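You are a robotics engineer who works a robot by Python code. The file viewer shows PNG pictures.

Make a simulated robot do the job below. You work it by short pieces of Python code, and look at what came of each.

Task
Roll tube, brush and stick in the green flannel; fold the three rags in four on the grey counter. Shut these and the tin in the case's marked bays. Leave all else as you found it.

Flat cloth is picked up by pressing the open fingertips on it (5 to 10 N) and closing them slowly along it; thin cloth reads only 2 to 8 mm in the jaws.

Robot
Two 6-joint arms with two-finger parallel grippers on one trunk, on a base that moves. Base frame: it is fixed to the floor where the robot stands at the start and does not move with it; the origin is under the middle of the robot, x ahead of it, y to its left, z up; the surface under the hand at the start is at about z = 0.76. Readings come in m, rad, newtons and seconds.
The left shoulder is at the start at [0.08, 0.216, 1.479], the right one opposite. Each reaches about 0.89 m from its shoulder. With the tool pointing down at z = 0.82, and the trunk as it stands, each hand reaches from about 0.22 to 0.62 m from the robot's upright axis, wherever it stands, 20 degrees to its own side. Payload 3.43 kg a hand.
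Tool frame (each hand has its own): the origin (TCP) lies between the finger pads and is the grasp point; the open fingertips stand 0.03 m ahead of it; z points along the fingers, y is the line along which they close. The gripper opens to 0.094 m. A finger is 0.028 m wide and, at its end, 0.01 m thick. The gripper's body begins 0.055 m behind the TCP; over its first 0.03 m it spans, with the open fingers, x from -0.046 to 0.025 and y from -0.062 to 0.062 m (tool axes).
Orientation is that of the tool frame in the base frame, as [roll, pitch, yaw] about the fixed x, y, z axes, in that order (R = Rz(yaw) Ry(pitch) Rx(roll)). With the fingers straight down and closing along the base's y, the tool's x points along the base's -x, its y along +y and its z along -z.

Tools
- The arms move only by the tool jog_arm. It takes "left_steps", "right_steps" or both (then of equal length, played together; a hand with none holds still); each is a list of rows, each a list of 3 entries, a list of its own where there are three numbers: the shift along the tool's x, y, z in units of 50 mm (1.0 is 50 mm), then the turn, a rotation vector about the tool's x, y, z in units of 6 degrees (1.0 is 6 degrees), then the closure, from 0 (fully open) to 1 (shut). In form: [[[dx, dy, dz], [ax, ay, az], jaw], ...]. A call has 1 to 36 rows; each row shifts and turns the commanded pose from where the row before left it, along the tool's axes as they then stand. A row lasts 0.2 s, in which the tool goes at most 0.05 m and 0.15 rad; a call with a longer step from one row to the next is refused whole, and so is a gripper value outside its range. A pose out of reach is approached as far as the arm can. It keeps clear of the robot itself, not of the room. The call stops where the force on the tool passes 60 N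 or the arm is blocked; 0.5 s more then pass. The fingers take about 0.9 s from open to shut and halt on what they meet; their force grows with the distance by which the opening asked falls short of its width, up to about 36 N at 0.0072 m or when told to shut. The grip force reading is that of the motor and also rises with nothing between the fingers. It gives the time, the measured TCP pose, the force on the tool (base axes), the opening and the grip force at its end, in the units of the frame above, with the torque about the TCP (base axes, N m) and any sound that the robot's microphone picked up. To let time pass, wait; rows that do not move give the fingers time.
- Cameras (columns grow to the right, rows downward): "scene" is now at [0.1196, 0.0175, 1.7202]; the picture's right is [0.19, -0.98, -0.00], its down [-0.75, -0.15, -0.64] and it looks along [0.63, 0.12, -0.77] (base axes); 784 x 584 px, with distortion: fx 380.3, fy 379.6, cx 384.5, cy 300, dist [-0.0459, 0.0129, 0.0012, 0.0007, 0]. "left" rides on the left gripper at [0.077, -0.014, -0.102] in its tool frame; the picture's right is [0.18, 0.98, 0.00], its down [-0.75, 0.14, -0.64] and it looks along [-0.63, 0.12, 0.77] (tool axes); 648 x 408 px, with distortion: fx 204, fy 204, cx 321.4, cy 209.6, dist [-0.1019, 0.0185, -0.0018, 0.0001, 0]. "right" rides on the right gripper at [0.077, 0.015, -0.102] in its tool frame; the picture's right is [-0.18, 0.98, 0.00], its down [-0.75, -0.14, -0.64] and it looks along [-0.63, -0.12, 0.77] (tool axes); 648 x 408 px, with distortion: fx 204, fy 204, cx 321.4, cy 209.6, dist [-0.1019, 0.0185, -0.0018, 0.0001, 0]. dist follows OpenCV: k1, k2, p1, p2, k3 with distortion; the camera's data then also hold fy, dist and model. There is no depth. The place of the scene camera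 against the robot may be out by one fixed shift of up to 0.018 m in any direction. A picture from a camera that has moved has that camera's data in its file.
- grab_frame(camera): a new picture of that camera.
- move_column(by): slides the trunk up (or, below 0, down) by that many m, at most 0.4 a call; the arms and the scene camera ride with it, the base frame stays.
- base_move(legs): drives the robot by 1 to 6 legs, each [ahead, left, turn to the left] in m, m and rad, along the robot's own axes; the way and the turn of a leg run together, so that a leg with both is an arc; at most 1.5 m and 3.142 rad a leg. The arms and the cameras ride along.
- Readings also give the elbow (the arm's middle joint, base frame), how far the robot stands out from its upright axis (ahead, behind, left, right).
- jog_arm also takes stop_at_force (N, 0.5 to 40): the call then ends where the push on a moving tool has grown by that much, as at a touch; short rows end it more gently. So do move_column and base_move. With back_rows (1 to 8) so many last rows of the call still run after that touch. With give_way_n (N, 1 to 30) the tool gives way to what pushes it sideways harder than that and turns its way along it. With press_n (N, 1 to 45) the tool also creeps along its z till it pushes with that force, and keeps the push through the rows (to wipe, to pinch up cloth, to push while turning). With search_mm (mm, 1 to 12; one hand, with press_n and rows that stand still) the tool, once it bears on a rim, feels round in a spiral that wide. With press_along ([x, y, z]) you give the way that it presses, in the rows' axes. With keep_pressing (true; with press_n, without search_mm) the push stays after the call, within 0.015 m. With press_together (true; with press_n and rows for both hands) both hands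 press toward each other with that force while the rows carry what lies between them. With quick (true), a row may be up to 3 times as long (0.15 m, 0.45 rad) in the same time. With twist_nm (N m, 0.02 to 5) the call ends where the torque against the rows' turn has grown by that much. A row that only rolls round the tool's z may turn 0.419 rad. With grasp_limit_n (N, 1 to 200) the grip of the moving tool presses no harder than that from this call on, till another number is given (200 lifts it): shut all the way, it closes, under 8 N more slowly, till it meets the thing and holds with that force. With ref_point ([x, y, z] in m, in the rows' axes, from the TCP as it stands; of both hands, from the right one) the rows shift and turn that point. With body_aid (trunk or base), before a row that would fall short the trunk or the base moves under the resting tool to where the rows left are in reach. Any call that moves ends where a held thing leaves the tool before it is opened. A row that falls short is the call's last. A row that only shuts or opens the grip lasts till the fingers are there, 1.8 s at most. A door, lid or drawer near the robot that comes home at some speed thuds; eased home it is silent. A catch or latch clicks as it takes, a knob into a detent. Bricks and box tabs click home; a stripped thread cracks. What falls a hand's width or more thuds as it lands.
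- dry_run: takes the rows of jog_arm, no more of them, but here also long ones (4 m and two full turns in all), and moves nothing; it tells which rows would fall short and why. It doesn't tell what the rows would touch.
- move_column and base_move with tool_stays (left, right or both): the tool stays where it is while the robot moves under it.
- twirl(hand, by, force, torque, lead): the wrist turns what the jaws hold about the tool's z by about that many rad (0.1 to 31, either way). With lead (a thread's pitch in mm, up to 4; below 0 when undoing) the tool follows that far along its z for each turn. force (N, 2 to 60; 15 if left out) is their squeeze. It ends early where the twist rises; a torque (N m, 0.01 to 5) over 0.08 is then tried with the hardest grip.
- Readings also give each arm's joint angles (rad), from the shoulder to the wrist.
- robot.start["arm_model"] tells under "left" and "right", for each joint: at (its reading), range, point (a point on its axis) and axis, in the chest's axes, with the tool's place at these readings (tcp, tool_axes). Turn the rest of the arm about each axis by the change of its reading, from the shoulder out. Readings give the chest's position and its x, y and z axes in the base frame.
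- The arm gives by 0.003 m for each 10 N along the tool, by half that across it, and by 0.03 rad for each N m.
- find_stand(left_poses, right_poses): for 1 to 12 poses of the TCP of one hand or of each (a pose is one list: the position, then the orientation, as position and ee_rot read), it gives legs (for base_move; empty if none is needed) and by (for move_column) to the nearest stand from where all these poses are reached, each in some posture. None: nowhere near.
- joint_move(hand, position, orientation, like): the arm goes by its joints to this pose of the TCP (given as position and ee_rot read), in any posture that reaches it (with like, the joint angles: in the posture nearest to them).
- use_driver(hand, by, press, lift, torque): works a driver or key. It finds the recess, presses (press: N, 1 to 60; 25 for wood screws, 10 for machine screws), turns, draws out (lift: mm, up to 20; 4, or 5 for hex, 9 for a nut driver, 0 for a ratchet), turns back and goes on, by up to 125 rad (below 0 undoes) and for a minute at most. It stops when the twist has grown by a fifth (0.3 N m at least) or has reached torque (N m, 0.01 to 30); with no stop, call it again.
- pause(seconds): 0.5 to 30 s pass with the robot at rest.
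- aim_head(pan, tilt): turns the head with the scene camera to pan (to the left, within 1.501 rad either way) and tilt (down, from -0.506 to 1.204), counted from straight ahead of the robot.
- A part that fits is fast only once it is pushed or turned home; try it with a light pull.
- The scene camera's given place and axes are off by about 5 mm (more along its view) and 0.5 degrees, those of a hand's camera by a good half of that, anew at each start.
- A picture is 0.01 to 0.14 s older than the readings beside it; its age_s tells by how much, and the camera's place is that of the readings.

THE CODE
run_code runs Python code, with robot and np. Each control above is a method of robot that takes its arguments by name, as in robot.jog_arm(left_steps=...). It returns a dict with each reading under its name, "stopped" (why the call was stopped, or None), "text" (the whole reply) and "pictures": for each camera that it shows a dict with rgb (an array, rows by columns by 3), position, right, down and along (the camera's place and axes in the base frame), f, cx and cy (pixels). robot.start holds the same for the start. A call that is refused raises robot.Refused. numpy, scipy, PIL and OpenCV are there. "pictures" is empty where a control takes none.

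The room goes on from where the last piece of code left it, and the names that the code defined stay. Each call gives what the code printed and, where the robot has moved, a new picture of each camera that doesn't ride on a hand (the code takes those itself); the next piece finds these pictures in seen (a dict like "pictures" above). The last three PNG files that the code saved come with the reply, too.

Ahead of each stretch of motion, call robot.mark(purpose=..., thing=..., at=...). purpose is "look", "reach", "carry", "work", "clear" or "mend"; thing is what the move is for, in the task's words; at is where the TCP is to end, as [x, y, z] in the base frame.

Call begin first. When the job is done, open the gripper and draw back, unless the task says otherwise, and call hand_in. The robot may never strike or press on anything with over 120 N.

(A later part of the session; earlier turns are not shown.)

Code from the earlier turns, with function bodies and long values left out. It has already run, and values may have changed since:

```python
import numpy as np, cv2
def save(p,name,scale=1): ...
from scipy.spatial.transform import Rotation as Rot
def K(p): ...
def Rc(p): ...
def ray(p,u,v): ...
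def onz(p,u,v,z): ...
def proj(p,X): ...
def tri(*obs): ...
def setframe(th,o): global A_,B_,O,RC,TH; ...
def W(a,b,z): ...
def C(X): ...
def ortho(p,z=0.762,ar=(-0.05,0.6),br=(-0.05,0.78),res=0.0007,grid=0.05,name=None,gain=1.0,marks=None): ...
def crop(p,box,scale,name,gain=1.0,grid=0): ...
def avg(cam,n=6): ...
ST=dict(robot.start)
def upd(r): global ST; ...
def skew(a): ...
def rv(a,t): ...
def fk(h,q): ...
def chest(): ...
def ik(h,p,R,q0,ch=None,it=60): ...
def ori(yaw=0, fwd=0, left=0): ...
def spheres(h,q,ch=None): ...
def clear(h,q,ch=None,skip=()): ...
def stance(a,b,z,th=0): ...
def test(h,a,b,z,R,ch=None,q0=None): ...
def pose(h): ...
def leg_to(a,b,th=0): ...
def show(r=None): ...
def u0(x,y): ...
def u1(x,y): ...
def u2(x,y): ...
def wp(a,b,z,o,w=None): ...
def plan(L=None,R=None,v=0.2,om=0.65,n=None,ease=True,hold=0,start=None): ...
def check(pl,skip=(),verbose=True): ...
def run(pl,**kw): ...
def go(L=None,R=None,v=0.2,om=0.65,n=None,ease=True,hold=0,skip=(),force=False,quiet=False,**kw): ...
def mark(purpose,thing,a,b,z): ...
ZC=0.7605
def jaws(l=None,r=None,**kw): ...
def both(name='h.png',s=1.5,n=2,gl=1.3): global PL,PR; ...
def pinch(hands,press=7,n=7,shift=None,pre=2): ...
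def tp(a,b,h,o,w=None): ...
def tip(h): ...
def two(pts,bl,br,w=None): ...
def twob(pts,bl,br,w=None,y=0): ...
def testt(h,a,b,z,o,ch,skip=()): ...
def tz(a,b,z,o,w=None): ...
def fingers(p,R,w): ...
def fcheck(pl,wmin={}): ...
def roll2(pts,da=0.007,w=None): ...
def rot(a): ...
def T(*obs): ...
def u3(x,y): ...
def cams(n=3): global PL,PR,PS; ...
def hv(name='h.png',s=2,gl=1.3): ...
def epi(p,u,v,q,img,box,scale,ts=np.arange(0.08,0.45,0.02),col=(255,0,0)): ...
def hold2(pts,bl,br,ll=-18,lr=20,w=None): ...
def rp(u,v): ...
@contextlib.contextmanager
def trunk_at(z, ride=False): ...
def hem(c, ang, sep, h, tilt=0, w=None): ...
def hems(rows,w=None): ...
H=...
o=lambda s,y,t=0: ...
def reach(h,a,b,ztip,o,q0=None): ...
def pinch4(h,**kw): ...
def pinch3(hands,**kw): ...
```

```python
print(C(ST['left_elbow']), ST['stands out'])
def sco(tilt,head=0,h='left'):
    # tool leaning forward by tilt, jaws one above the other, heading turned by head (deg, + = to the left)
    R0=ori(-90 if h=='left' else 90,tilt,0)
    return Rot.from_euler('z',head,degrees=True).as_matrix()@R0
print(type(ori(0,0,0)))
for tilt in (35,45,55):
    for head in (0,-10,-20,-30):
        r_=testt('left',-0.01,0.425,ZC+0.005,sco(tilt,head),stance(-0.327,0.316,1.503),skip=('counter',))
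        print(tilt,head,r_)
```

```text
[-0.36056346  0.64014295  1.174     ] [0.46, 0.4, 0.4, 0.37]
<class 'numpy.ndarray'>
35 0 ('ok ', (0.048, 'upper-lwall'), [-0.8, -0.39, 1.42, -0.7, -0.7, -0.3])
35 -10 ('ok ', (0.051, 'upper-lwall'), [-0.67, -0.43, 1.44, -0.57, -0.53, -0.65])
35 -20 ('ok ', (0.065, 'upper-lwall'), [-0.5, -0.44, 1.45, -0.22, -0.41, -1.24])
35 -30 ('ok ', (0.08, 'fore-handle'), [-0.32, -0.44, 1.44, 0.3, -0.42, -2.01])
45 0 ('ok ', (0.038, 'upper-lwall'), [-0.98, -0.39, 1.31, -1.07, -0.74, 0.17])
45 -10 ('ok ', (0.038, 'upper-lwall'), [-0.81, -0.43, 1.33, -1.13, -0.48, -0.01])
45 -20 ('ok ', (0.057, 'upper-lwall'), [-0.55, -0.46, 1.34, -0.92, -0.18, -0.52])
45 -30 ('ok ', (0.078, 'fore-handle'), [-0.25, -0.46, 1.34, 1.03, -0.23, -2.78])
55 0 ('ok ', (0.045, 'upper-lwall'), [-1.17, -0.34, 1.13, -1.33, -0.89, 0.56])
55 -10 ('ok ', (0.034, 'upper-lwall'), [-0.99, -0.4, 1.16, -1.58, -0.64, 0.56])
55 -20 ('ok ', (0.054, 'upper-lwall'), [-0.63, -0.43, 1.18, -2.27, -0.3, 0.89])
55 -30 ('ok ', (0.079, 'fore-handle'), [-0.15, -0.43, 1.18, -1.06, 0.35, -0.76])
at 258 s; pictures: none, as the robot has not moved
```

```python
mark('reach','blue rag',-0.03,0.426,ZC+0.028)
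O=sco(50,2)
go(L=[tp(-0.042,0.43,0.035,sco(44,3),0.073),tp(-0.028,0.426,0.007,O,0.072),tp(0.006,0.426,0.0075,O,0.072)],v=0.09,skip=('counter',))
print(tip('left'),C(ST['left_elbow']))
cams(3); crop(PL,(220,60,480,260),4,'l0.png',gain=1.6,grid=20)
crop(PR,(440,150,600,300),6,'r.png',gain=1.2,grid=20)
```

```text
Traceback (most recent call last):
  File "code120", line 3, in <module>
    go(L=[tp(-0.042,0.43,0.035,sco(44,3),0.073),tp(-0.028,0.426,0.007,O,0.072),tp(0.006,0.426,0.0075,O,0.072)],v=0.09,skip=('counter',))
    ~~^^^^^^^^^^^^^^^^^^^^^^^^^^^^^^^^^^^^^^^^^^^^^^^^^^^^^^^^^^^^^^^^^^^^^^^^^^^^^^^^^^^^^^^^^^^^^^^^^^^^^^^^^^^^^^^^^^^^^^^^^^^^^^^^^^
  File "code10", line 69, in go
    pl=plan(L,R,v,om,n,ease,hold)
  File "code10", line 26, in plan
    P=np.array([C(y[0]) for y in l]); P=PchipInterpolator(t,P)(s); P=np.array([W(*x) for x in P])
                                                                               ~^^^^
  File "code3", line 8, in W
    def W(a,b,z): return O+a*A_+b*B_+np.array([0,0,z])
                                     ~~~~~~~~^^^^^^^^^
ValueError: setting an array element with a sequence. The requested array has an inhomogeneous shape after 1 dimensions. The detected shape was (3,) + inhomogeneous part.
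at 258 s; pictures: none, as the robot has not moved
```

```python
O=np.zeros(3)
x0=hem((0.022,0.33),0,0.174,0.05,5,w=0.0)[0]
O=np.array(H['L'][-1][0])-np.array(x0[0])
print(O, tip('left'), C(ST['left_elbow']), C(ST['chest position']))
O_SAVE=O.copy()
import types
used=set()
for k,v in list(globals().items()):
    if isinstance(v,types.FunctionType):
        used|={n for n in v.__code__.co_names if n in globals() and not callable(globals()[n]) and not isinstance(globals()[n],types.ModuleType)}
print(used)
```

```text
[ 0.353 -0.203  0.   ] [-0.0346  0.4399  0.0719] [-0.36056346  0.64014295  1.174     ] [-0.32755566  0.31643291  1.5031    ]
{'R0c', 'U', 'O', 'B_', 'PL', 'JAW', 'AM', 'ZC', 'PR', 'TH', 'ST', 'r_', 'V', 'RC', 'PS', 'robot', 'A_', 'FR', 'JI', 'BOX'}
at 258 s; pictures: none, as the robot has not moved
```

```python
mark('reach','blue rag',-0.017,0.426,ZC+0.027)
Osc=sco(50,2)
go(L=[tp(-0.042,0.43,0.035,sco(44,3),0.073),tp(-0.028,0.426,0.007,Osc,0.072),tp(0.006,0.426,0.0075,Osc,0.072)],v=0.09,skip=('counter',))
print(tip('left'),C(ST['left_elbow']))
cams(3); crop(PL,(220,60,480,260),4,'l0.png',gain=1.6,grid=20)
crop(PR,(440,150,600,300),6,'r.png',gain=1.2,grid=20)
```

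```text
left rows 8 ikerr 0.0001@3 clear (-0.004, 'upper-lwall', 2) dq 0.28 qend [-0.99 -0.34  1.22 -1.22 -0.77  0.33]
arm-arm (0.262, 'fore', 'upper', 2)
left rows 8 ikerr 0.0001@3 clear (-0.004, 'upper-lwall', 2) dq 0.28 qend [-0.99 -0.34  1.22 -1.22 -0.77  0.33]
arm-arm (0.262, 'fore', 'upper', 2)
Traceback (most recent call last):
  File "code122", line 3, in <module>
    go(L=[tp(-0.042,0.43,0.035,sco(44,3),0.073),tp(-0.028,0.426,0.007,Osc,0.072),tp(0.006,0.426,0.0075,Osc,0.072)],v=0.09,skip=('counter',))
    ~~^^^^^^^^^^^^^^^^^^^^^^^^^^^^^^^^^^^^^^^^^^^^^^^^^^^^^^^^^^^^^^^^^^^^^^^^^^^^^^^^^^^^^^^^^^^^^^^^^^^^^^^^^^^^^^^^^^^^^^^^^^^^^^^^^^^^^^
  File "code10", line 71, in go
    check(pl,skip); raise Exception('plan not clear')
                    ^^^^^^^^^^^^^^^^^^^^^^^^^^^^^^^^^
Exception: plan not clear
at 258 s; pictures: none, as the robot has not moved
```

```python
Lp=[tp(-0.030,0.43,0.03,sco(31,4),0.073),tp(-0.022,0.425,0.006,sco(37,3),0.072),tp(-0.008,0.424,0.005,sco(44,2),0.072),tp(0.006,0.424,0.0075,sco(49,2),0.072)]
pl=plan(L=Lp,v=0.09); ok=check(pl,skip=('counter',))
print(ok)
```

```text
left rows 7 ikerr 0.0001@5 clear (0.015, 'upper-lwall', 0) dq 0.20 qend [-0.98 -0.34  1.24 -1.18 -0.76  0.29]
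arm-arm (0.266, 'body', 'body', 2)
True
at 258 s; pictures: none, as the robot has not moved
```

```python
run(pl); show()
print(tip('left'),C(ST['left_elbow']))
cams(3); crop(PL,(220,60,480,260),4,'l0.png',gain=1.6,grid=20)
crop(PR,(440,150,600,300),6,'r.png',gain=1.2,grid=20)
```

```text
t=259.5 stopped=None
 left C=[-0.0165  0.4226  0.7871] w=0.0728 gf=0.0 F=[-3.4 -0.2  3.2]
 right C=[0.0917 0.0844 0.9614] w=0.0449 gf=0.1 F=[ 0.2  0.1 -1.8]
 chest [-0.328  0.316  1.503]
 left joints allow a turn about the tool's z of: [3.316, -2.618]
[0.0062 0.4235 0.0069] [-0.29591506  0.60363837  1.149     ]
at 260 s; pictures: scene, l0.png, r.png
```

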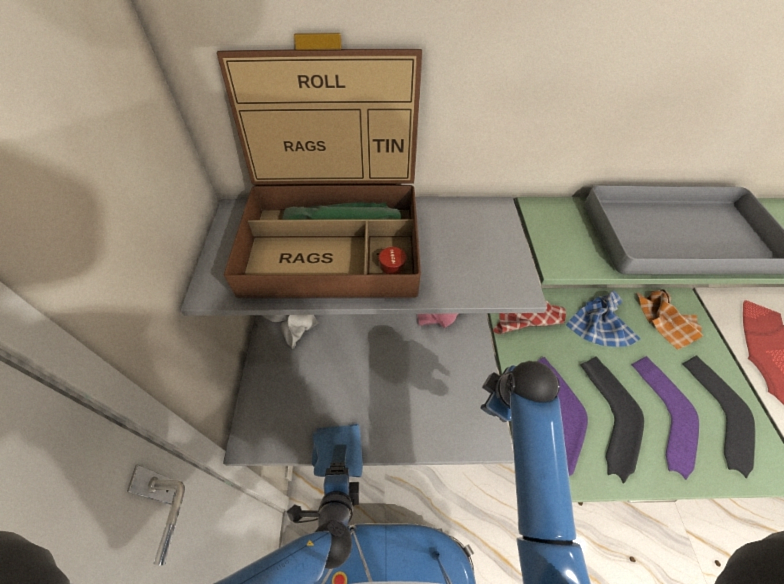

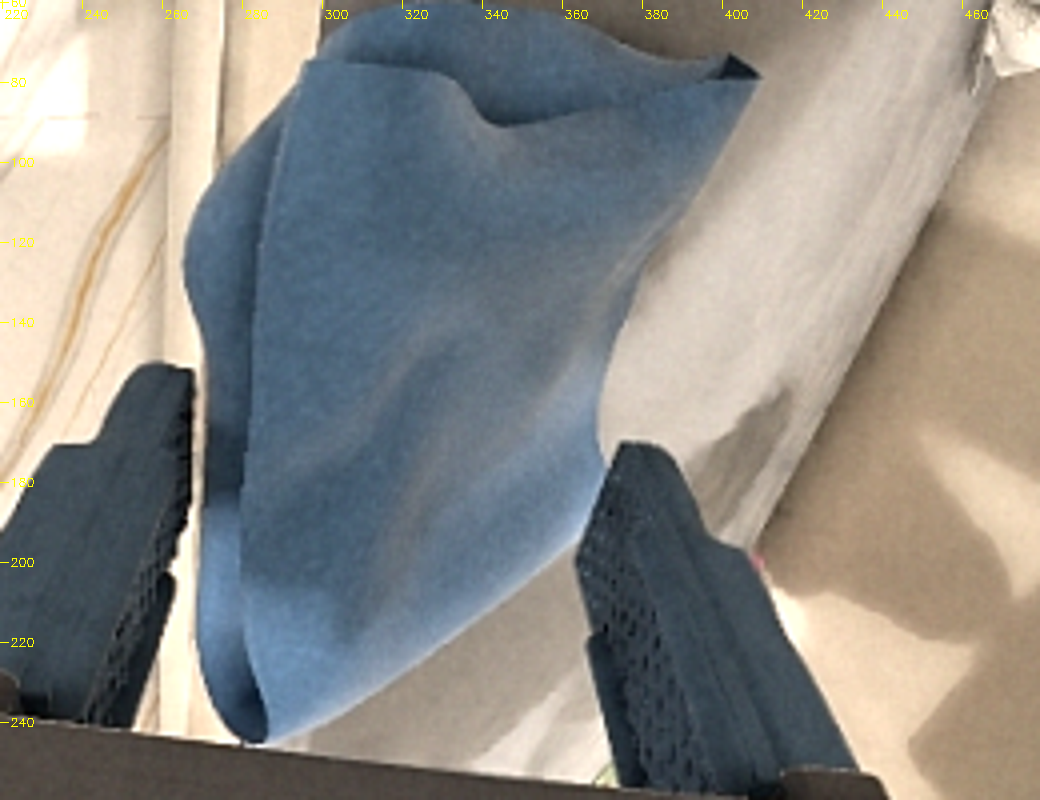

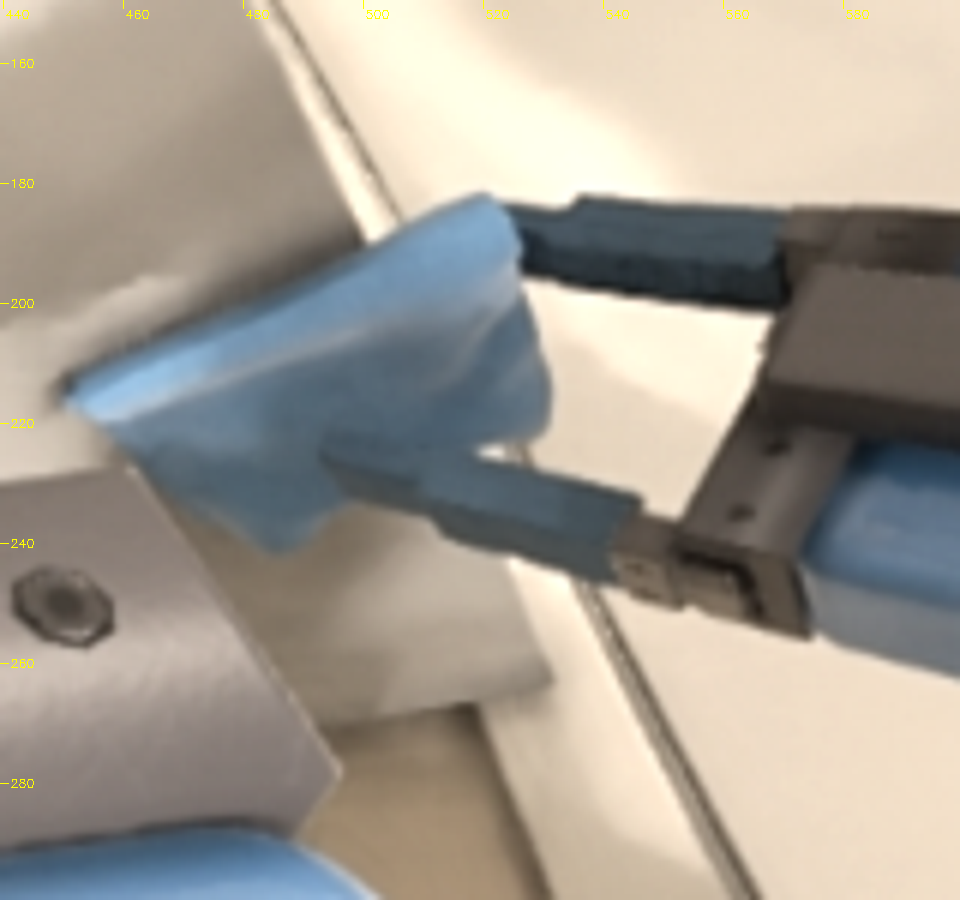

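```python
Osc=sco(49,2)
mark('reach','blue rag',-0.029,0.424,ZC+0.029)
go(L=[tp(0.0035,0.424,0.0072,Osc,0.05),tp(-0.001,0.424,0.008,Osc,0.03),tp(-0.005,0.424,0.009,Osc,0.016)],n=6,ease=False,skip=('counter',),quiet=True)
jaws(l=0.0); show()
cams(3); crop(PL,(220,40,480,260),4,'l0.png',gain=1.6,grid=20)
crop(PR,(440,150,600,300),6,'r.png',gain=1.2,grid=20)
```

```text
t=262.4 stopped=None
 left C=[-0.0278  0.424   0.7901] w=0.0033 gf=9.8 F=[-0.5  0.6  2.9]
 right C=[0.0917 0.0845 0.9615] w=0.0449 gf=0.1 F=[ 0.1  0.2 -1.8]
 chest [-0.328  0.316  1.503]
 left joints allow a turn about the tool's z of: [3.316, -2.618]
at 263 s; pictures: scene, l0.png, r.png
```

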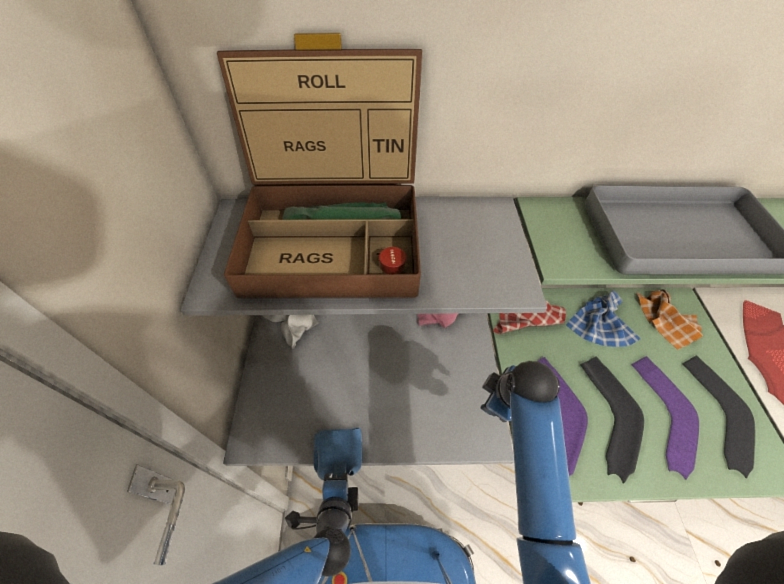

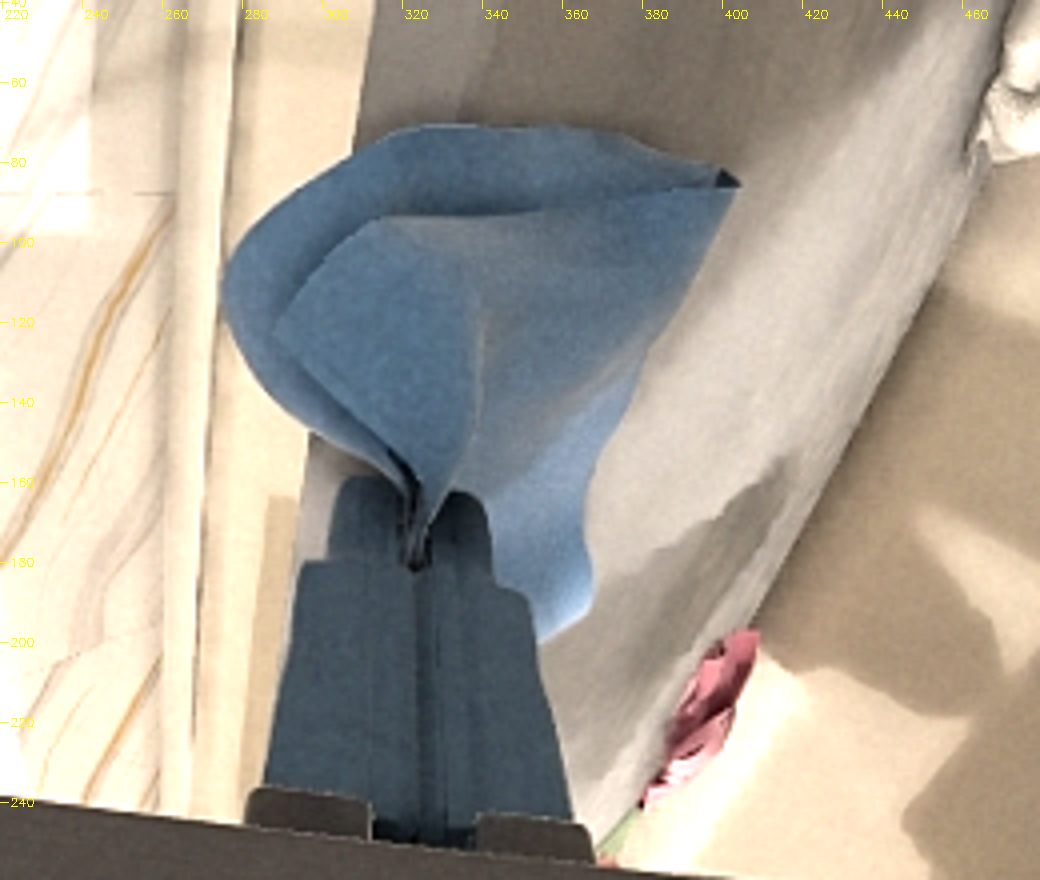

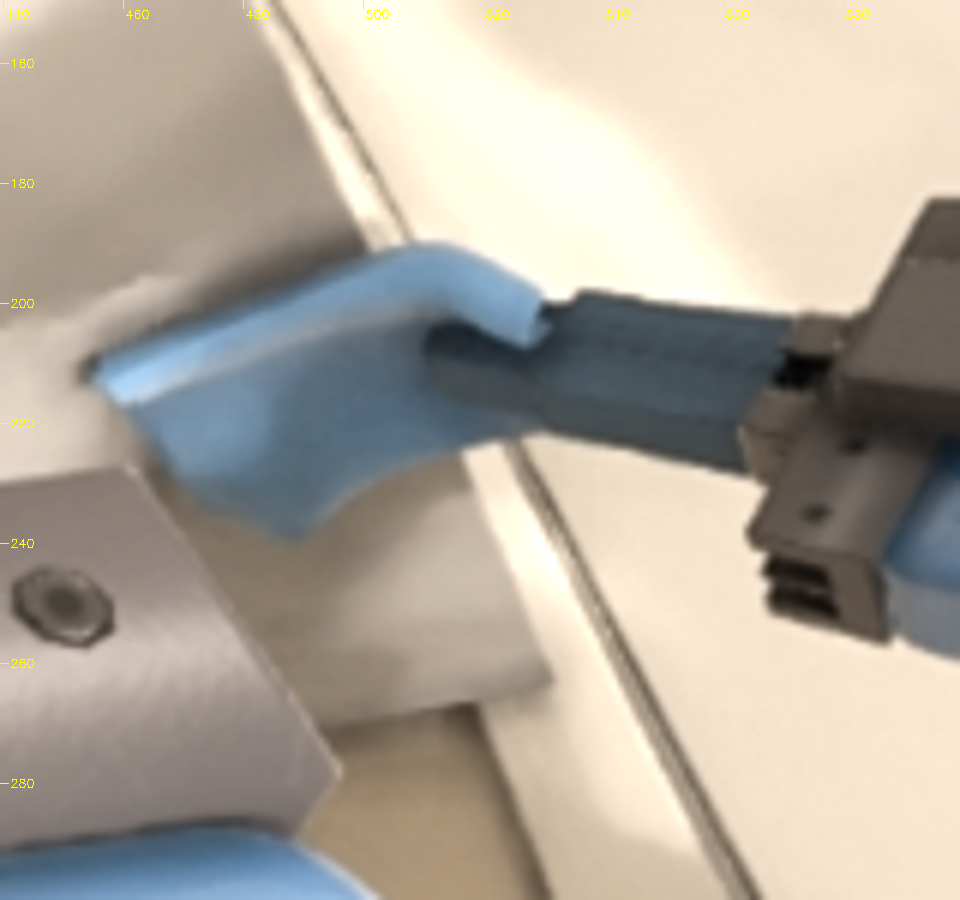

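```python
def up_path(b0,bt):
    return [tz(0.012,b0,0.80,sco(40,1)),tz(0.065,b0-0.01,0.90,sco(28,0)),tz(0.105,0.40,1.08,sco(36,0)),tz(0.125,0.385,1.24,sco(52,-5)),tz(0.17,0.40,1.318,sco(57,-5)),tz(0.26,(bt+0.40)/2+0.01,1.325,sco(51,-2)),tz(0.315,bt,1.275,sco(38,0))]
pl=plan(L=up_path(0.424,0.524),v=0.2); print(check(pl,skip=('counter',))); fcheck(pl)
for i in range(len(up_path(0.424,0.524))):
    x=up_path(0.424,0.524)[i]; tt=C(np.array(x[0])+0.03*x[1][:,2])
    print(tt.round(3),testt('left',tt[0],tt[1],tt[2],x[1],stance(-0.3275,0.316,1.503),skip=('counter',)))
```

```text
left rows 22 ikerr 0.0239@15 clear (0.039, 'upper-lwall', 1) dq 0.45 qend [-0.02  0.54  2.04 -0.01 -1.92 -1.56]
arm-arm (0.208, 'body', 'body', 7)
False
left fingers (0.0813, 'shelf', 10)
[0.012 0.424 0.8  ] ('ok ', (0.044, 'upper-lwall'), [-0.79, -0.41, 1.52, -0.77, -0.74, -0.27])
[0.065 0.414 0.9  ] ('ok ', (0.082, 'upper-lwall'), [-0.53, -0.33, 1.89, -0.26, -1.14, -0.99])
[0.105 0.4   1.08 ] ('ok ', (0.093, 'upper-handle'), [-0.55, -0.21, 2.32, -0.31, -1.55, -1.1])
[0.125 0.385 1.24 ] ('NO 0.014', (0.109, 'upper-handle'), [-0.61, -0.04, 2.57, -0.41, -1.71, -1.29])
[0.17  0.4   1.318] ('NO 0.016', (0.123, 'upper-lwall'), [-0.48, 0.21, 2.57, -0.34, -1.84, -1.44])
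[0.26  0.472 1.325] ('ok ', (0.123, 'upper-lwall'), [-0.16, 0.43, 2.36, -0.1, -1.9, -1.52])
[0.315 0.524 1.275] ('ok ', (0.086, 'cam-lwall'), [-0.02, 0.54, 2.04, -0.01, -1.92, -1.56])
at 263 s; pictures: none, as the robot has not moved
```

```python
def up_path(b0,bt):
    return [tz(0.012,b0,0.80,sco(40,1)),tz(0.065,b0-0.015,0.90,sco(28,0)),tz(0.108,0.375,1.08,sco(34,-3)),tz(0.130,0.345,1.24,sco(48,-10)),tz(0.18,0.365,1.318,sco(54,-9)),tz(0.265,(bt+0.38)/2+0.005,1.322,sco(50,-3)),tz(0.315,bt,1.275,sco(38,0))]
pl=plan(L=up_path(0.424,0.524),v=0.2); print(check(pl,skip=('counter',))); fcheck(pl)
```

```text
left rows 22 ikerr 0.0000@5 clear (0.039, 'upper-lwall', 1) dq 0.45 qend [-0.02  0.54  2.04 -0.01 -1.92 -1.56]
arm-arm (0.195, 'body', 'fore', 11)
True
left fingers (0.0764, 'shelf', 10)
at 263 s; pictures: none, as the robot has not moved
```

```python
mark('carry','blue rag',0.27,0.505,1.33)
go(L=up_path(0.424,0.524)[:-1]+[tz(0.295,0.505,1.305,sco(45,0))],v=0.18,skip=('counter',),hold=1)
print(tip('left')+[0,0,ZC])
cams(4); crop(PL,(150,0,480,260),3.5,'l0.png',gain=1.4,grid=20)
crop(PS,(200,150,430,330),5,'s.png',gain=1.3,grid=20)
```

```text
left rows 24 ikerr 0.0001@5 clear (0.039, 'upper-lwall', 1) dq 0.44 qend [-0.07  0.5   2.19 -0.05 -1.9  -1.54]
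arm-arm (0.195, 'body', 'fore', 12)
t=268.1 stopped=None
 left C=[0.2745 0.5044 1.3249] w=0.0032 gf=8.9 F=[-1.5  0.3  2.6]
 right C=[0.0917 0.0845 0.9615] w=0.0449 gf=0.1 F=[-0.9  1.6 -1.5]
 chest [-0.328  0.316  1.503]
 left joints allow a turn about the tool's z of: [1.396, -4.538]
[0.2956 0.5044 1.3036]
at 268 s; pictures: scene, l0.png, s.png
```

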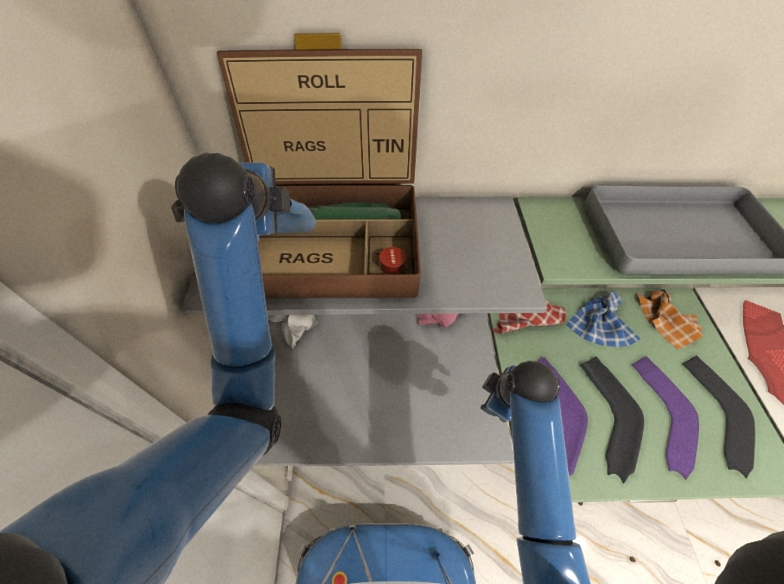

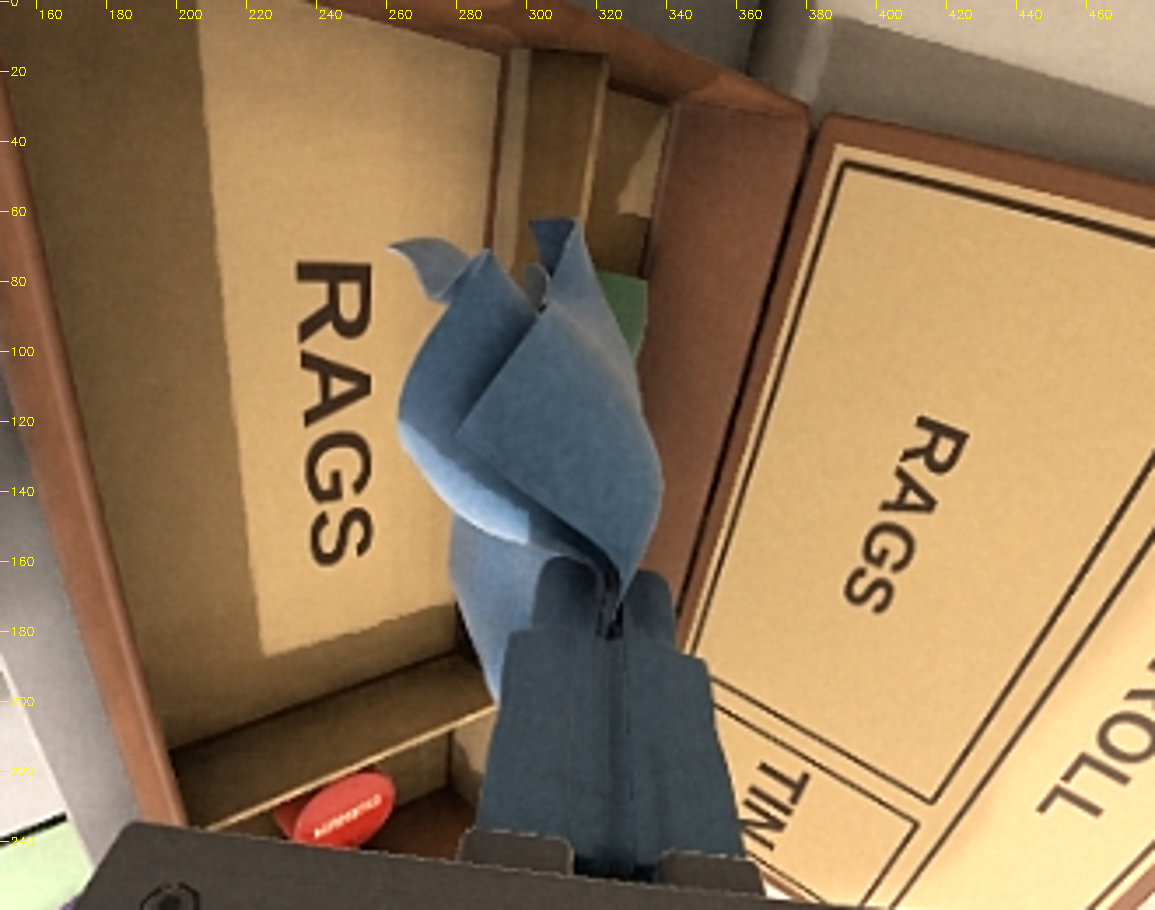

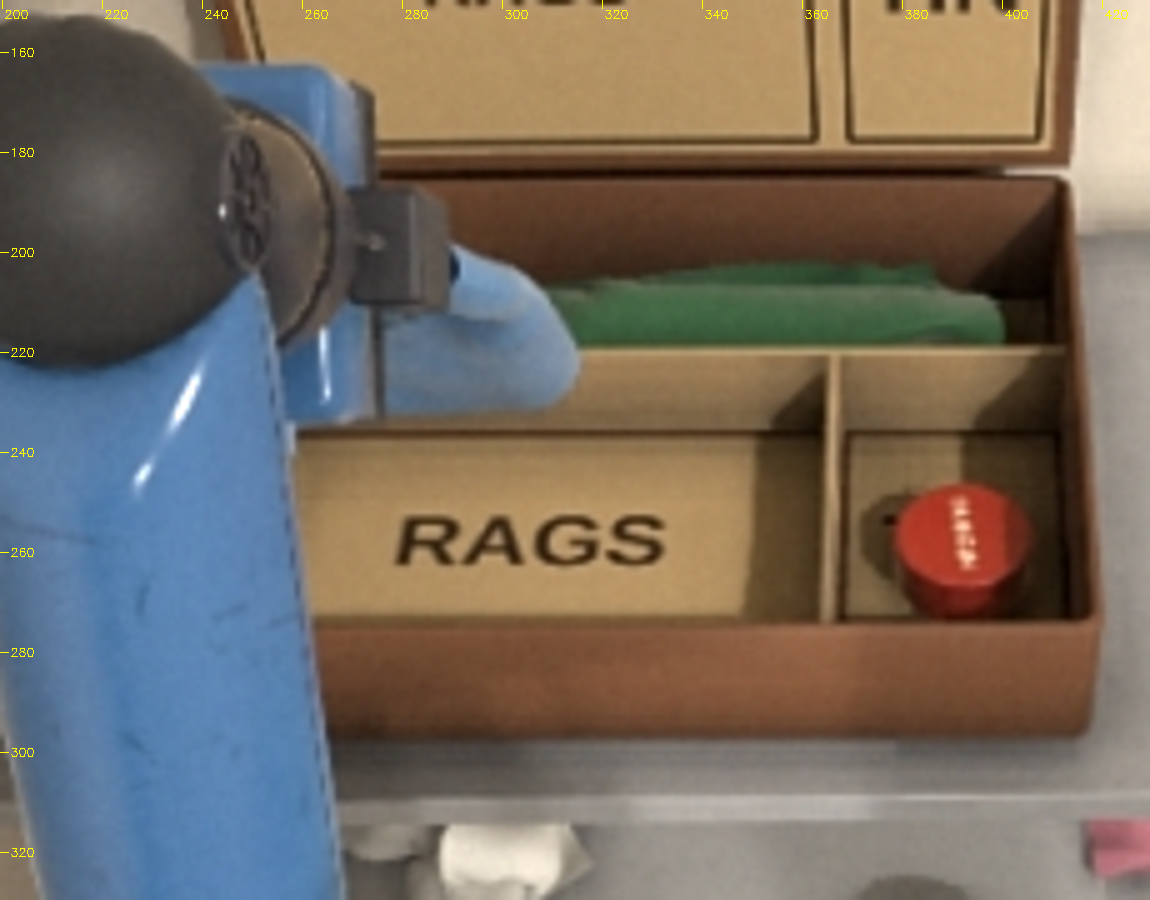

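```python
def onsph(p,u,v,cen,rad):
    d=ray(p,u,v); d=d[1] if isinstance(d,tuple) else d
    d=np.array(d)/np.linalg.norm(d); o_=np.array(p['position']); m=o_-cen
    bq=m@d; disc=bq*bq-(m@m-rad*rad)
    return [C(o_+d*(-bq+s_*np.sqrt(max(disc,0)))).round(3) for s_ in (-1,1)]
tl=tip('left'); cen=W(tl[0],tl[1],tl[2]+ZC)
for uv,rad in [((301,62),0.118),((315,63),0.118),((289,71),0.12),((260,70),0.11)]:
    print(uv,onsph(PL,*uv,cen,rad)[1])
print(onsph(PS,315,222,cen,0.112)[1], onsph(PS,280,232,cen,0.1)[1])
```

```text
(301, 62) [0.34  0.567 1.214]
(315, 63) [0.351 0.569 1.222]
(289, 71) [0.336 0.558 1.204]
(260, 70) [0.302 0.557 1.207]
[0.349 0.455 1.218] [0.329 0.523 1.211]
at 268 s; pictures: none, as the robot has not moved
```

```python
def lay_bay(bt,dz=0.0):
    return [tz(0.318,bt-0.004,1.28+dz,sco(40,0)),tz(0.339,bt,1.246+dz,sco(32,0)),tz(0.334,bt,1.221+dz,sco(27,0)),tz(0.305,bt,1.189+dz,sco(21,0)),tz(0.279,bt,1.165+dz*0.7,sco(17,0))]
mark('carry','blue rag',0.27,0.522,1.194)
pl=plan(L=lay_bay(0.522),v=0.1,hold=1); print(check(pl)); fcheck(pl)
```

```text
left rows 11 ikerr 0.0061@10 clear (0.03, 'body-cfront', 10) dq 0.10 qend [-0.02  0.48  1.84 -0.01 -2.01 -1.55]
arm-arm (0.31, 'upper', 'upper', 0)
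False
left fingers (0.0182, 'cfront', 9)
at 268 s; pictures: none, as the robot has not moved
```

```python
def lay_bay(bt,dz=0.0):
    return [tz(0.318,bt-0.004,1.28+dz,sco(40+dz*150,0)),tz(0.339,bt,1.246+dz,sco(32+dz*150,0)),tz(0.334,bt,1.221+dz,sco(28+dz*150,0)),tz(0.306,bt,1.189+dz,sco(23.5+dz*150,0)),tz(0.281,bt,1.165+dz*0.7,sco(20+dz*120,0))]
pl=plan(L=lay_bay(0.522),v=0.1,hold=1); ok=check(pl); fcheck(pl)
if ok: run(pl); show()
print(tip('left')+[0,0,ZC])
cams(4); crop(PL,(180,20,480,260),4,'l0.png',gain=1.4,grid=20)
```

```text
left rows 11 ikerr 0.0000@10 clear (0.028, 'body-cfront', 10) dq 0.10 qend [-0.03  0.46  1.87 -0.01 -1.98 -1.55]
arm-arm (0.31, 'upper', 'upper', 0)
left fingers (0.0181, 'cfront', 9)
t=270.7 stopped=None
 left C=[0.2712 0.5222 1.1931] w=0.0032 gf=8.8 F=[0.6 1.4 1.9]
 right C=[0.0918 0.0845 0.9614] w=0.0449 gf=0.0 F=[-0.9  1.6 -1.5]
 chest [-0.327  0.316  1.503]
 left joints allow a turn about the tool's z of: [1.396, -4.538]
[0.2816 0.5221 1.165 ]
at 271 s; pictures: scene, l0.png
```

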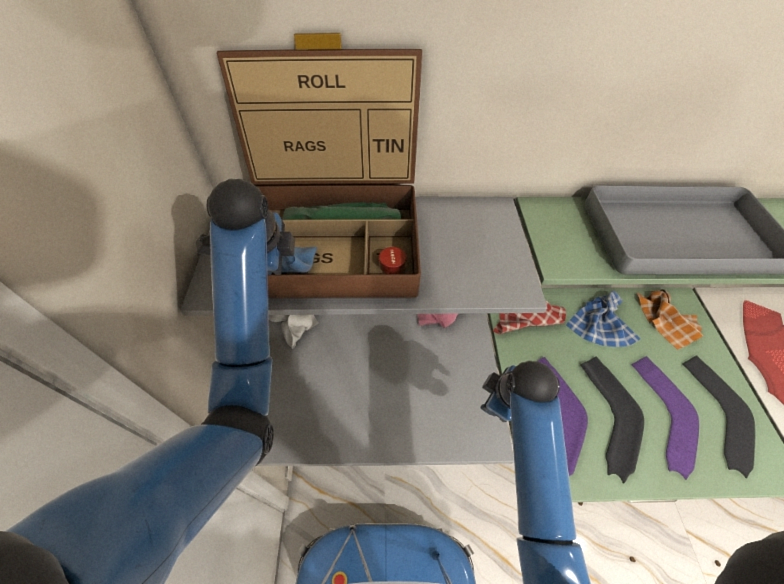

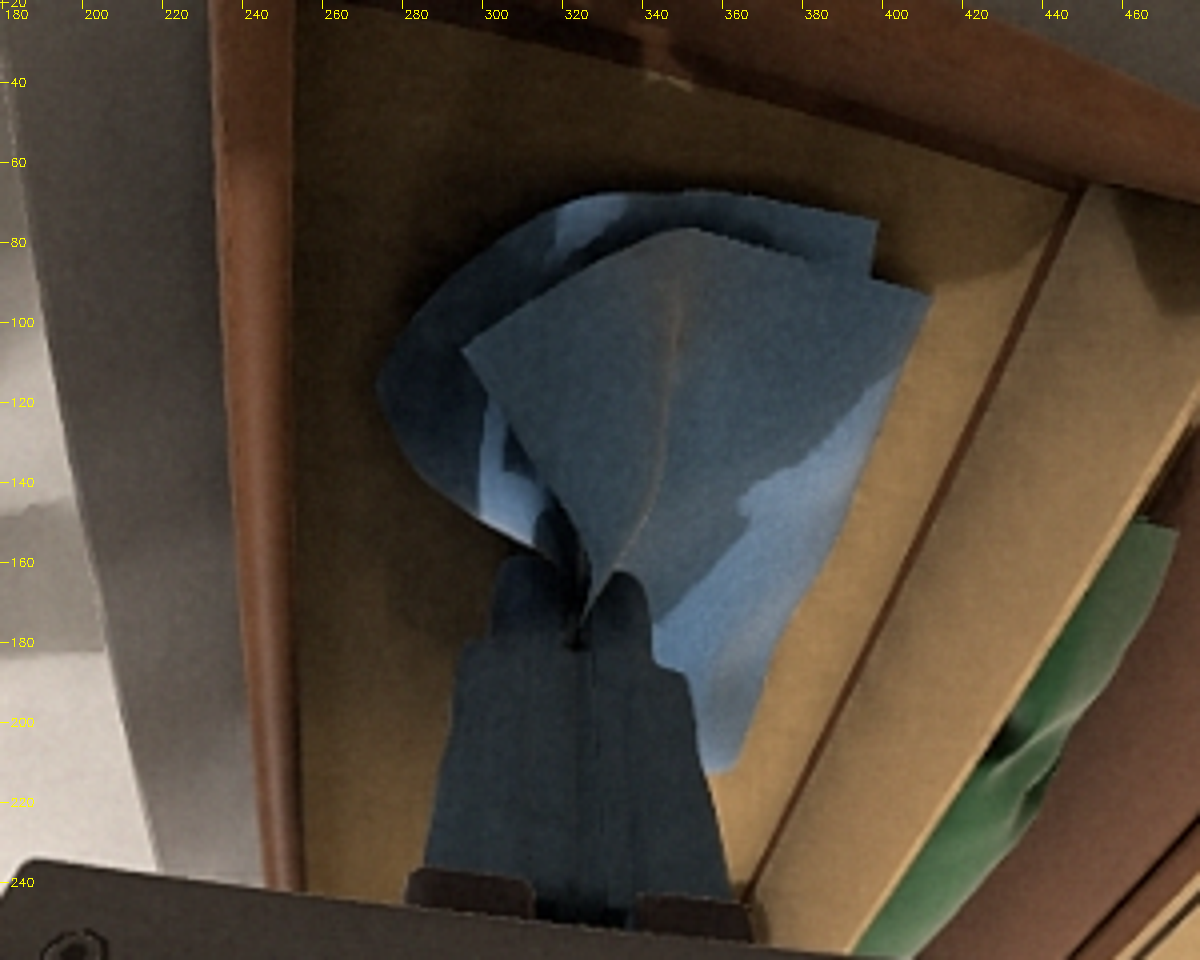

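```python
mark('clear','blue rag',0.15,0.38,1.26)
go(L=[tz(0.288,0.522,1.166,sco(21,0),0.028),tz(0.284,0.52,1.20,sco(26,0),0.036),tz(0.262,0.49,1.245,sco(36,-2),0.04),tz(0.185,0.39,1.25,sco(44,-8),0.045)],v=0.13,hold=1)
print(tip('left')+[0,0,ZC])
cams(4); crop(PL,(200,0,560,240),3,'l0.png',gain=1.3,grid=20)
crop(PS,(200,170,430,330),5,'s.png',gain=1.3,grid=20)
```

```text
left rows 11 ikerr 0.0000@8 clear (0.028, 'body-cfront', 0) dq 0.10 qend [-0.42  0.21  2.43 -0.2  -1.89 -1.43]
arm-arm (0.26, 'body', 'fore', 10)
t=273.2 stopped=None
 left C=[0.1645 0.3928 1.2719] w=0.0451 gf=0.1 F=[-0.9  0.7  2. ]
 right C=[0.0918 0.0845 0.9614] w=0.0449 gf=0.0 F=[-0.9  1.6 -1.5]
 chest [-0.327  0.316  1.503]
 left joints allow a turn about the tool's z of: [1.571, -4.363]
[0.185  0.39   1.2502]
at 273 s; pictures: scene, l0.png, s.png
```

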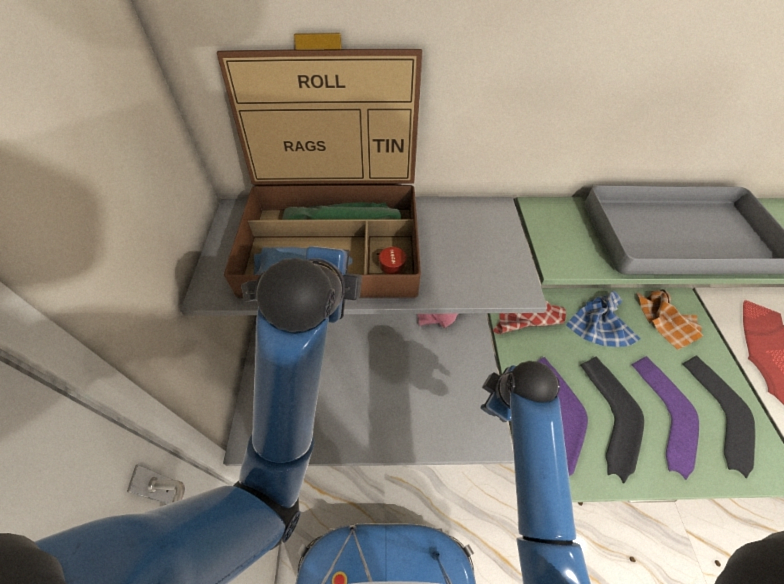

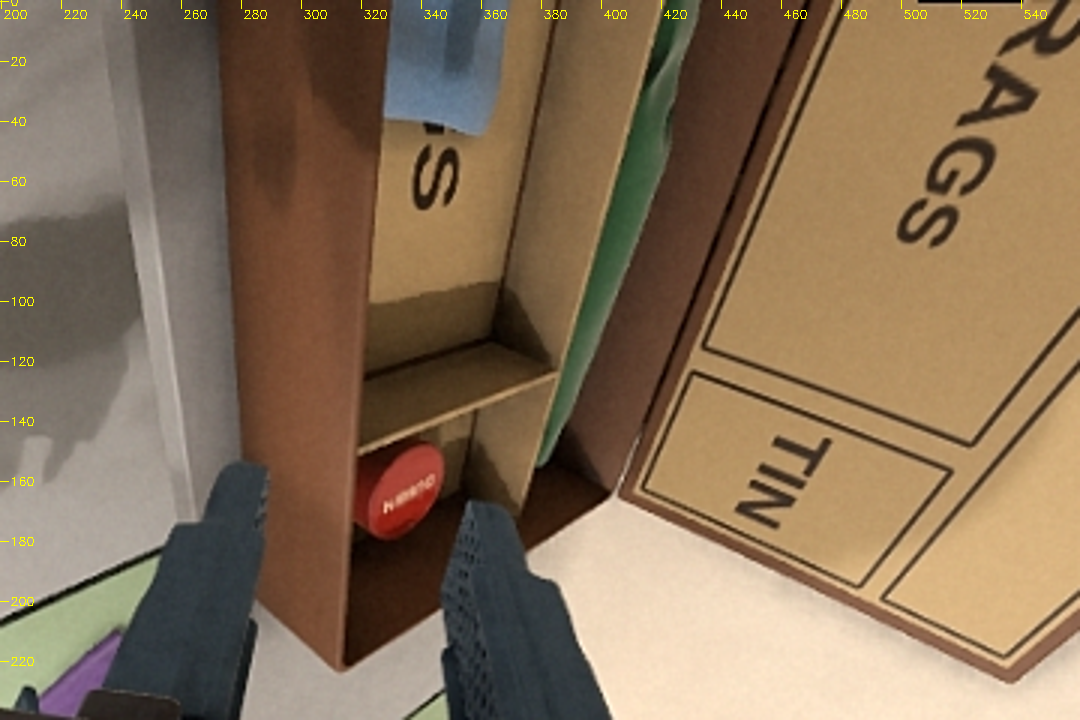

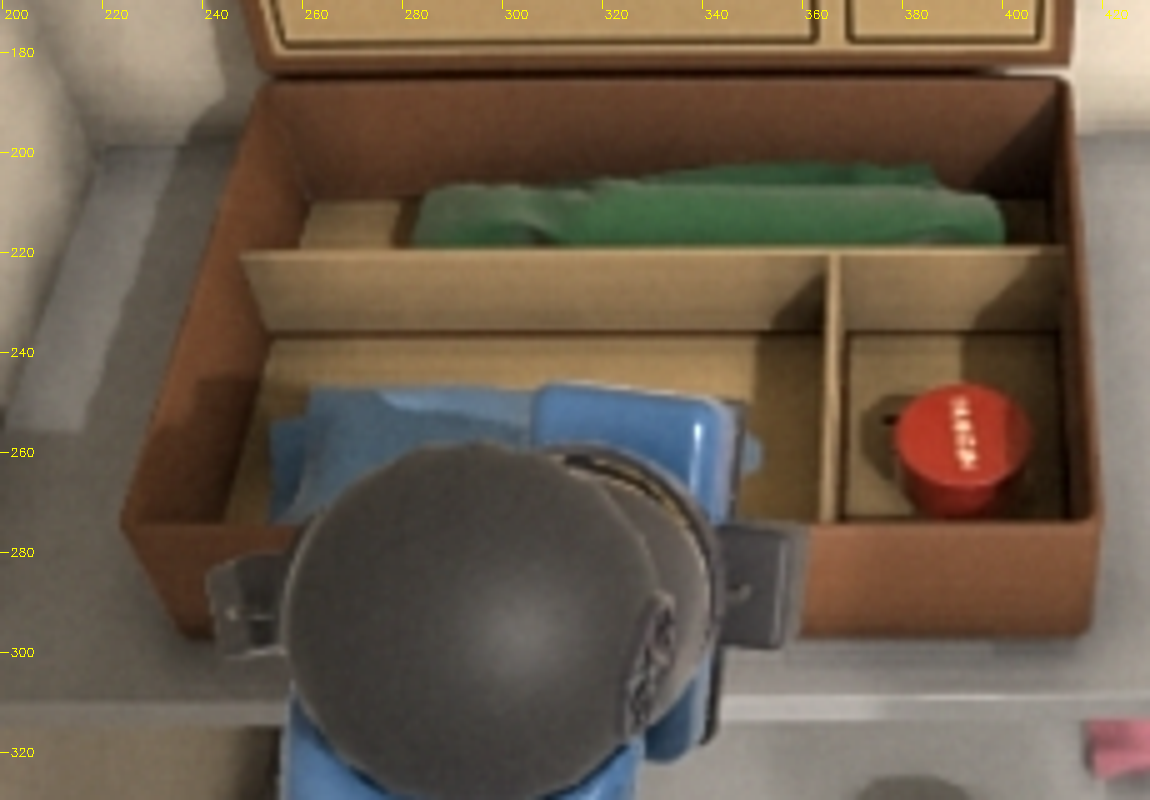

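```python
Ld=[tz(0.135,0.37,1.19,sco(42,-7),0.045),tz(0.118,0.41,1.10,ori(-65,34,0),0.045),tz(0.125,0.45,1.035,ori(-30,28,0),0.045)]
pl=plan(L=Ld,v=0.2); print(check(pl)); fcheck(pl)
tr=tip('right')
print(testt('right',tr[0],tr[1],tr[2]+ZC,pose('right')[1],stance(-0.3275,0.316,1.325)))
print(testt('right',tr[0],tr[1],tr[2]+ZC-0.08,pose('right')[1],stance(-0.3275,0.316,1.325)))
for tl_ in (20,28,35,45):
    print(tl_,testt('left',0.402,0.513,ZC+0.005,ori(0,tl_,0),stance(-0.3275,0.316,1.325),skip=('counter',)))
```

```text
left rows 13 ikerr 0.0000@13 clear (0.063, 'body-shelf', 13) dq 0.14 qend [-0.31 -0.18  2.19 -0.14 -1.54 -0.25]
arm-arm (0.207, 'body', 'fore', 4)
True
left fingers (0.0528, 'shelf', 6)
('NO 0.027', (0.059, 'body-shelf'), [0.06, -0.01, 2.36, 0.02, -2.01, -1.01])
('ok ', (0.116, 'fore-shelf'), [0.06, -0.13, 2.2, 0.02, -1.8, -1.01])
20 ('ok ', (0.037, 'fore-shelf'), [-0.03, 0.7, 0.72, -0.01, -1.07, 0.04])
28 ('ok ', (0.064, 'fore-shelf'), [-0.03, 0.57, 0.9, -0.02, -0.99, 0.04])
35 ('ok ', (0.073, 'upper-handle'), [-0.04, 0.49, 1.0, -0.03, -0.87, 0.05])
45 ('ok ', (0.07, 'upper-handle'), [-0.04, 0.39, 1.07, -0.04, -0.67, 0.06])
at 273 s; pictures: none, as the robot has not moved
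```

```python
mark('reach','white rag',0.26,0.48,ZC+0.09)
go(L=Ld,R=[tp(0.095,0.10,0.145,(58,14,3),0.045),tp(0.088,0.12,0.115,(64,13,8),0.045),tp(0.08,0.14,0.09,(70,12,14),0.045)],v=0.2,quiet=True)
r=robot.move_column(by=1.325-ST['chest position'][2],tool_stays='right'); upd(r); print(r['stopped'],tip('left'),tip('right'))
go(L=[tp(0.19,0.47,0.08,(-12,28,0),0.045),tp(0.27,0.485,0.065,(0,28,0),0.045)],v=0.18,quiet=True)
print(tip('left'))
cams(6); crop(PL,(280,100,620,280),3.5,'l0.png',gain=1.6,grid=20)
ortho(PS,z=0.775,ar=(0.25,0.56),br=(0.42,0.74),res=0.00033,name='o_s.png',gain=1.6,grid=0.02)
```

```text
None [0.126  0.4495 0.0968] [0.0802 0.14   0.0906]
[0.2702 0.4849 0.0643]
at 281 s; pictures: scene, l0.png, o_s.png
```

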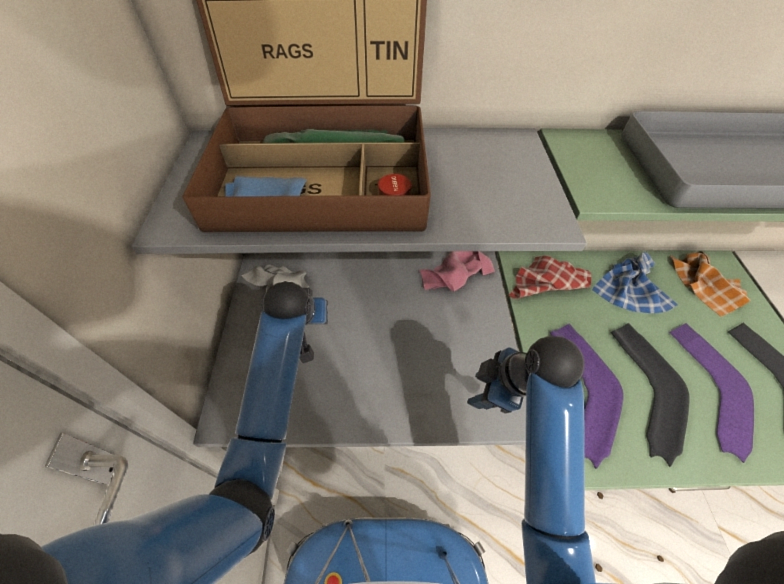

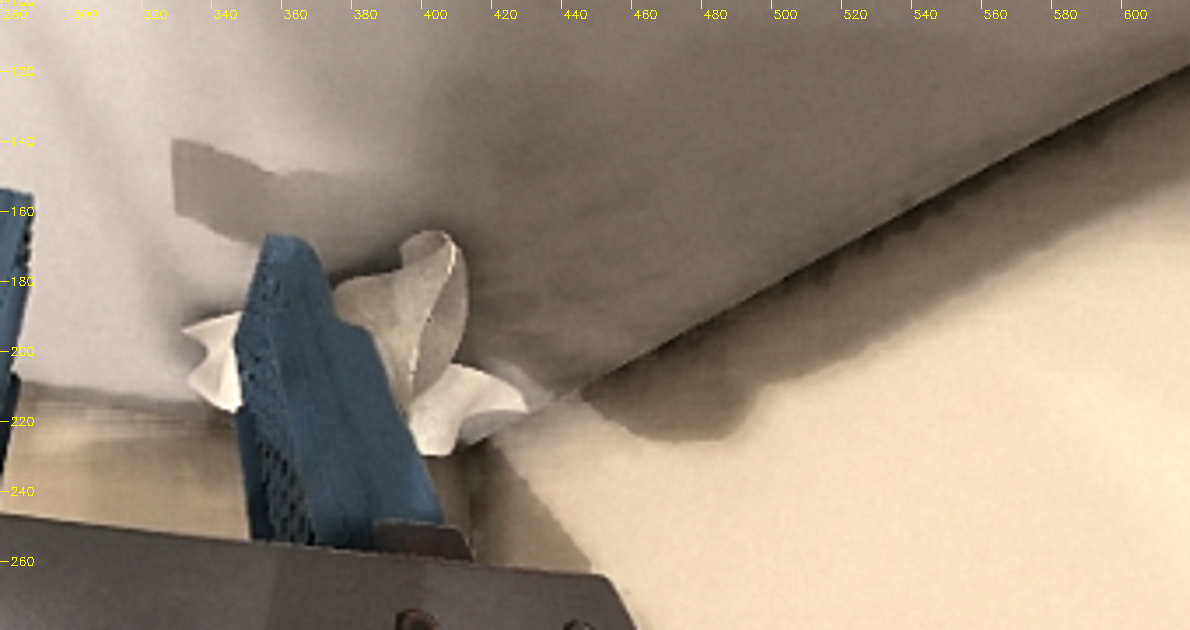

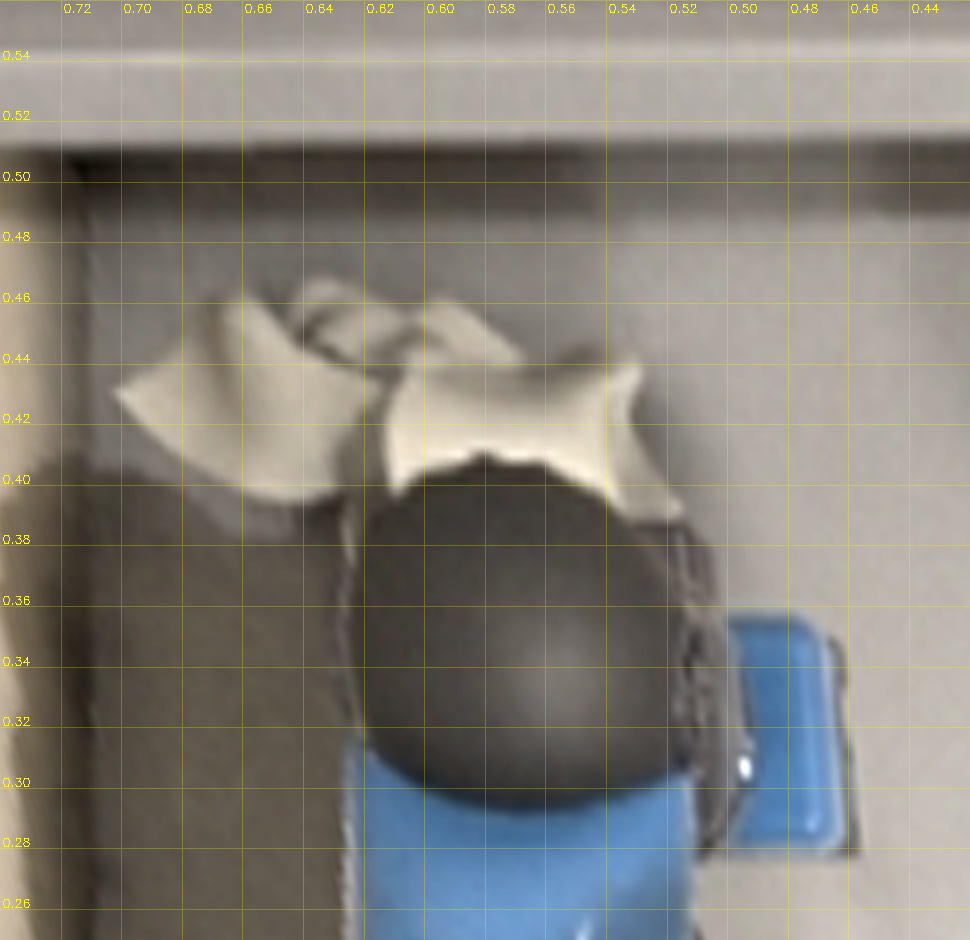

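```python
print(T((PL,331.5,194),(PS,*proj(PS,W(0.39,0.514,0.775))[0])))
PL0=dict(PL)
mark('reach','white rag',0.37,0.518,ZC+0.07)
go(L=[tp(0.335,0.503,0.058,(0,28,0),0.042),tp(0.382,0.518,0.045,(0,28,0),0.04)],v=0.15,quiet=True)
print(tip('left'))
cams(6); crop(PL,(250,90,510,270),4.5,'l0.png',gain=1.6,grid=20)
```

```text
(array([0.389, 0.514, 0.015]), [0.0003, 0.0003])
[0.3817 0.518  0.0453]
at 282 s; pictures: scene, l0.png
```

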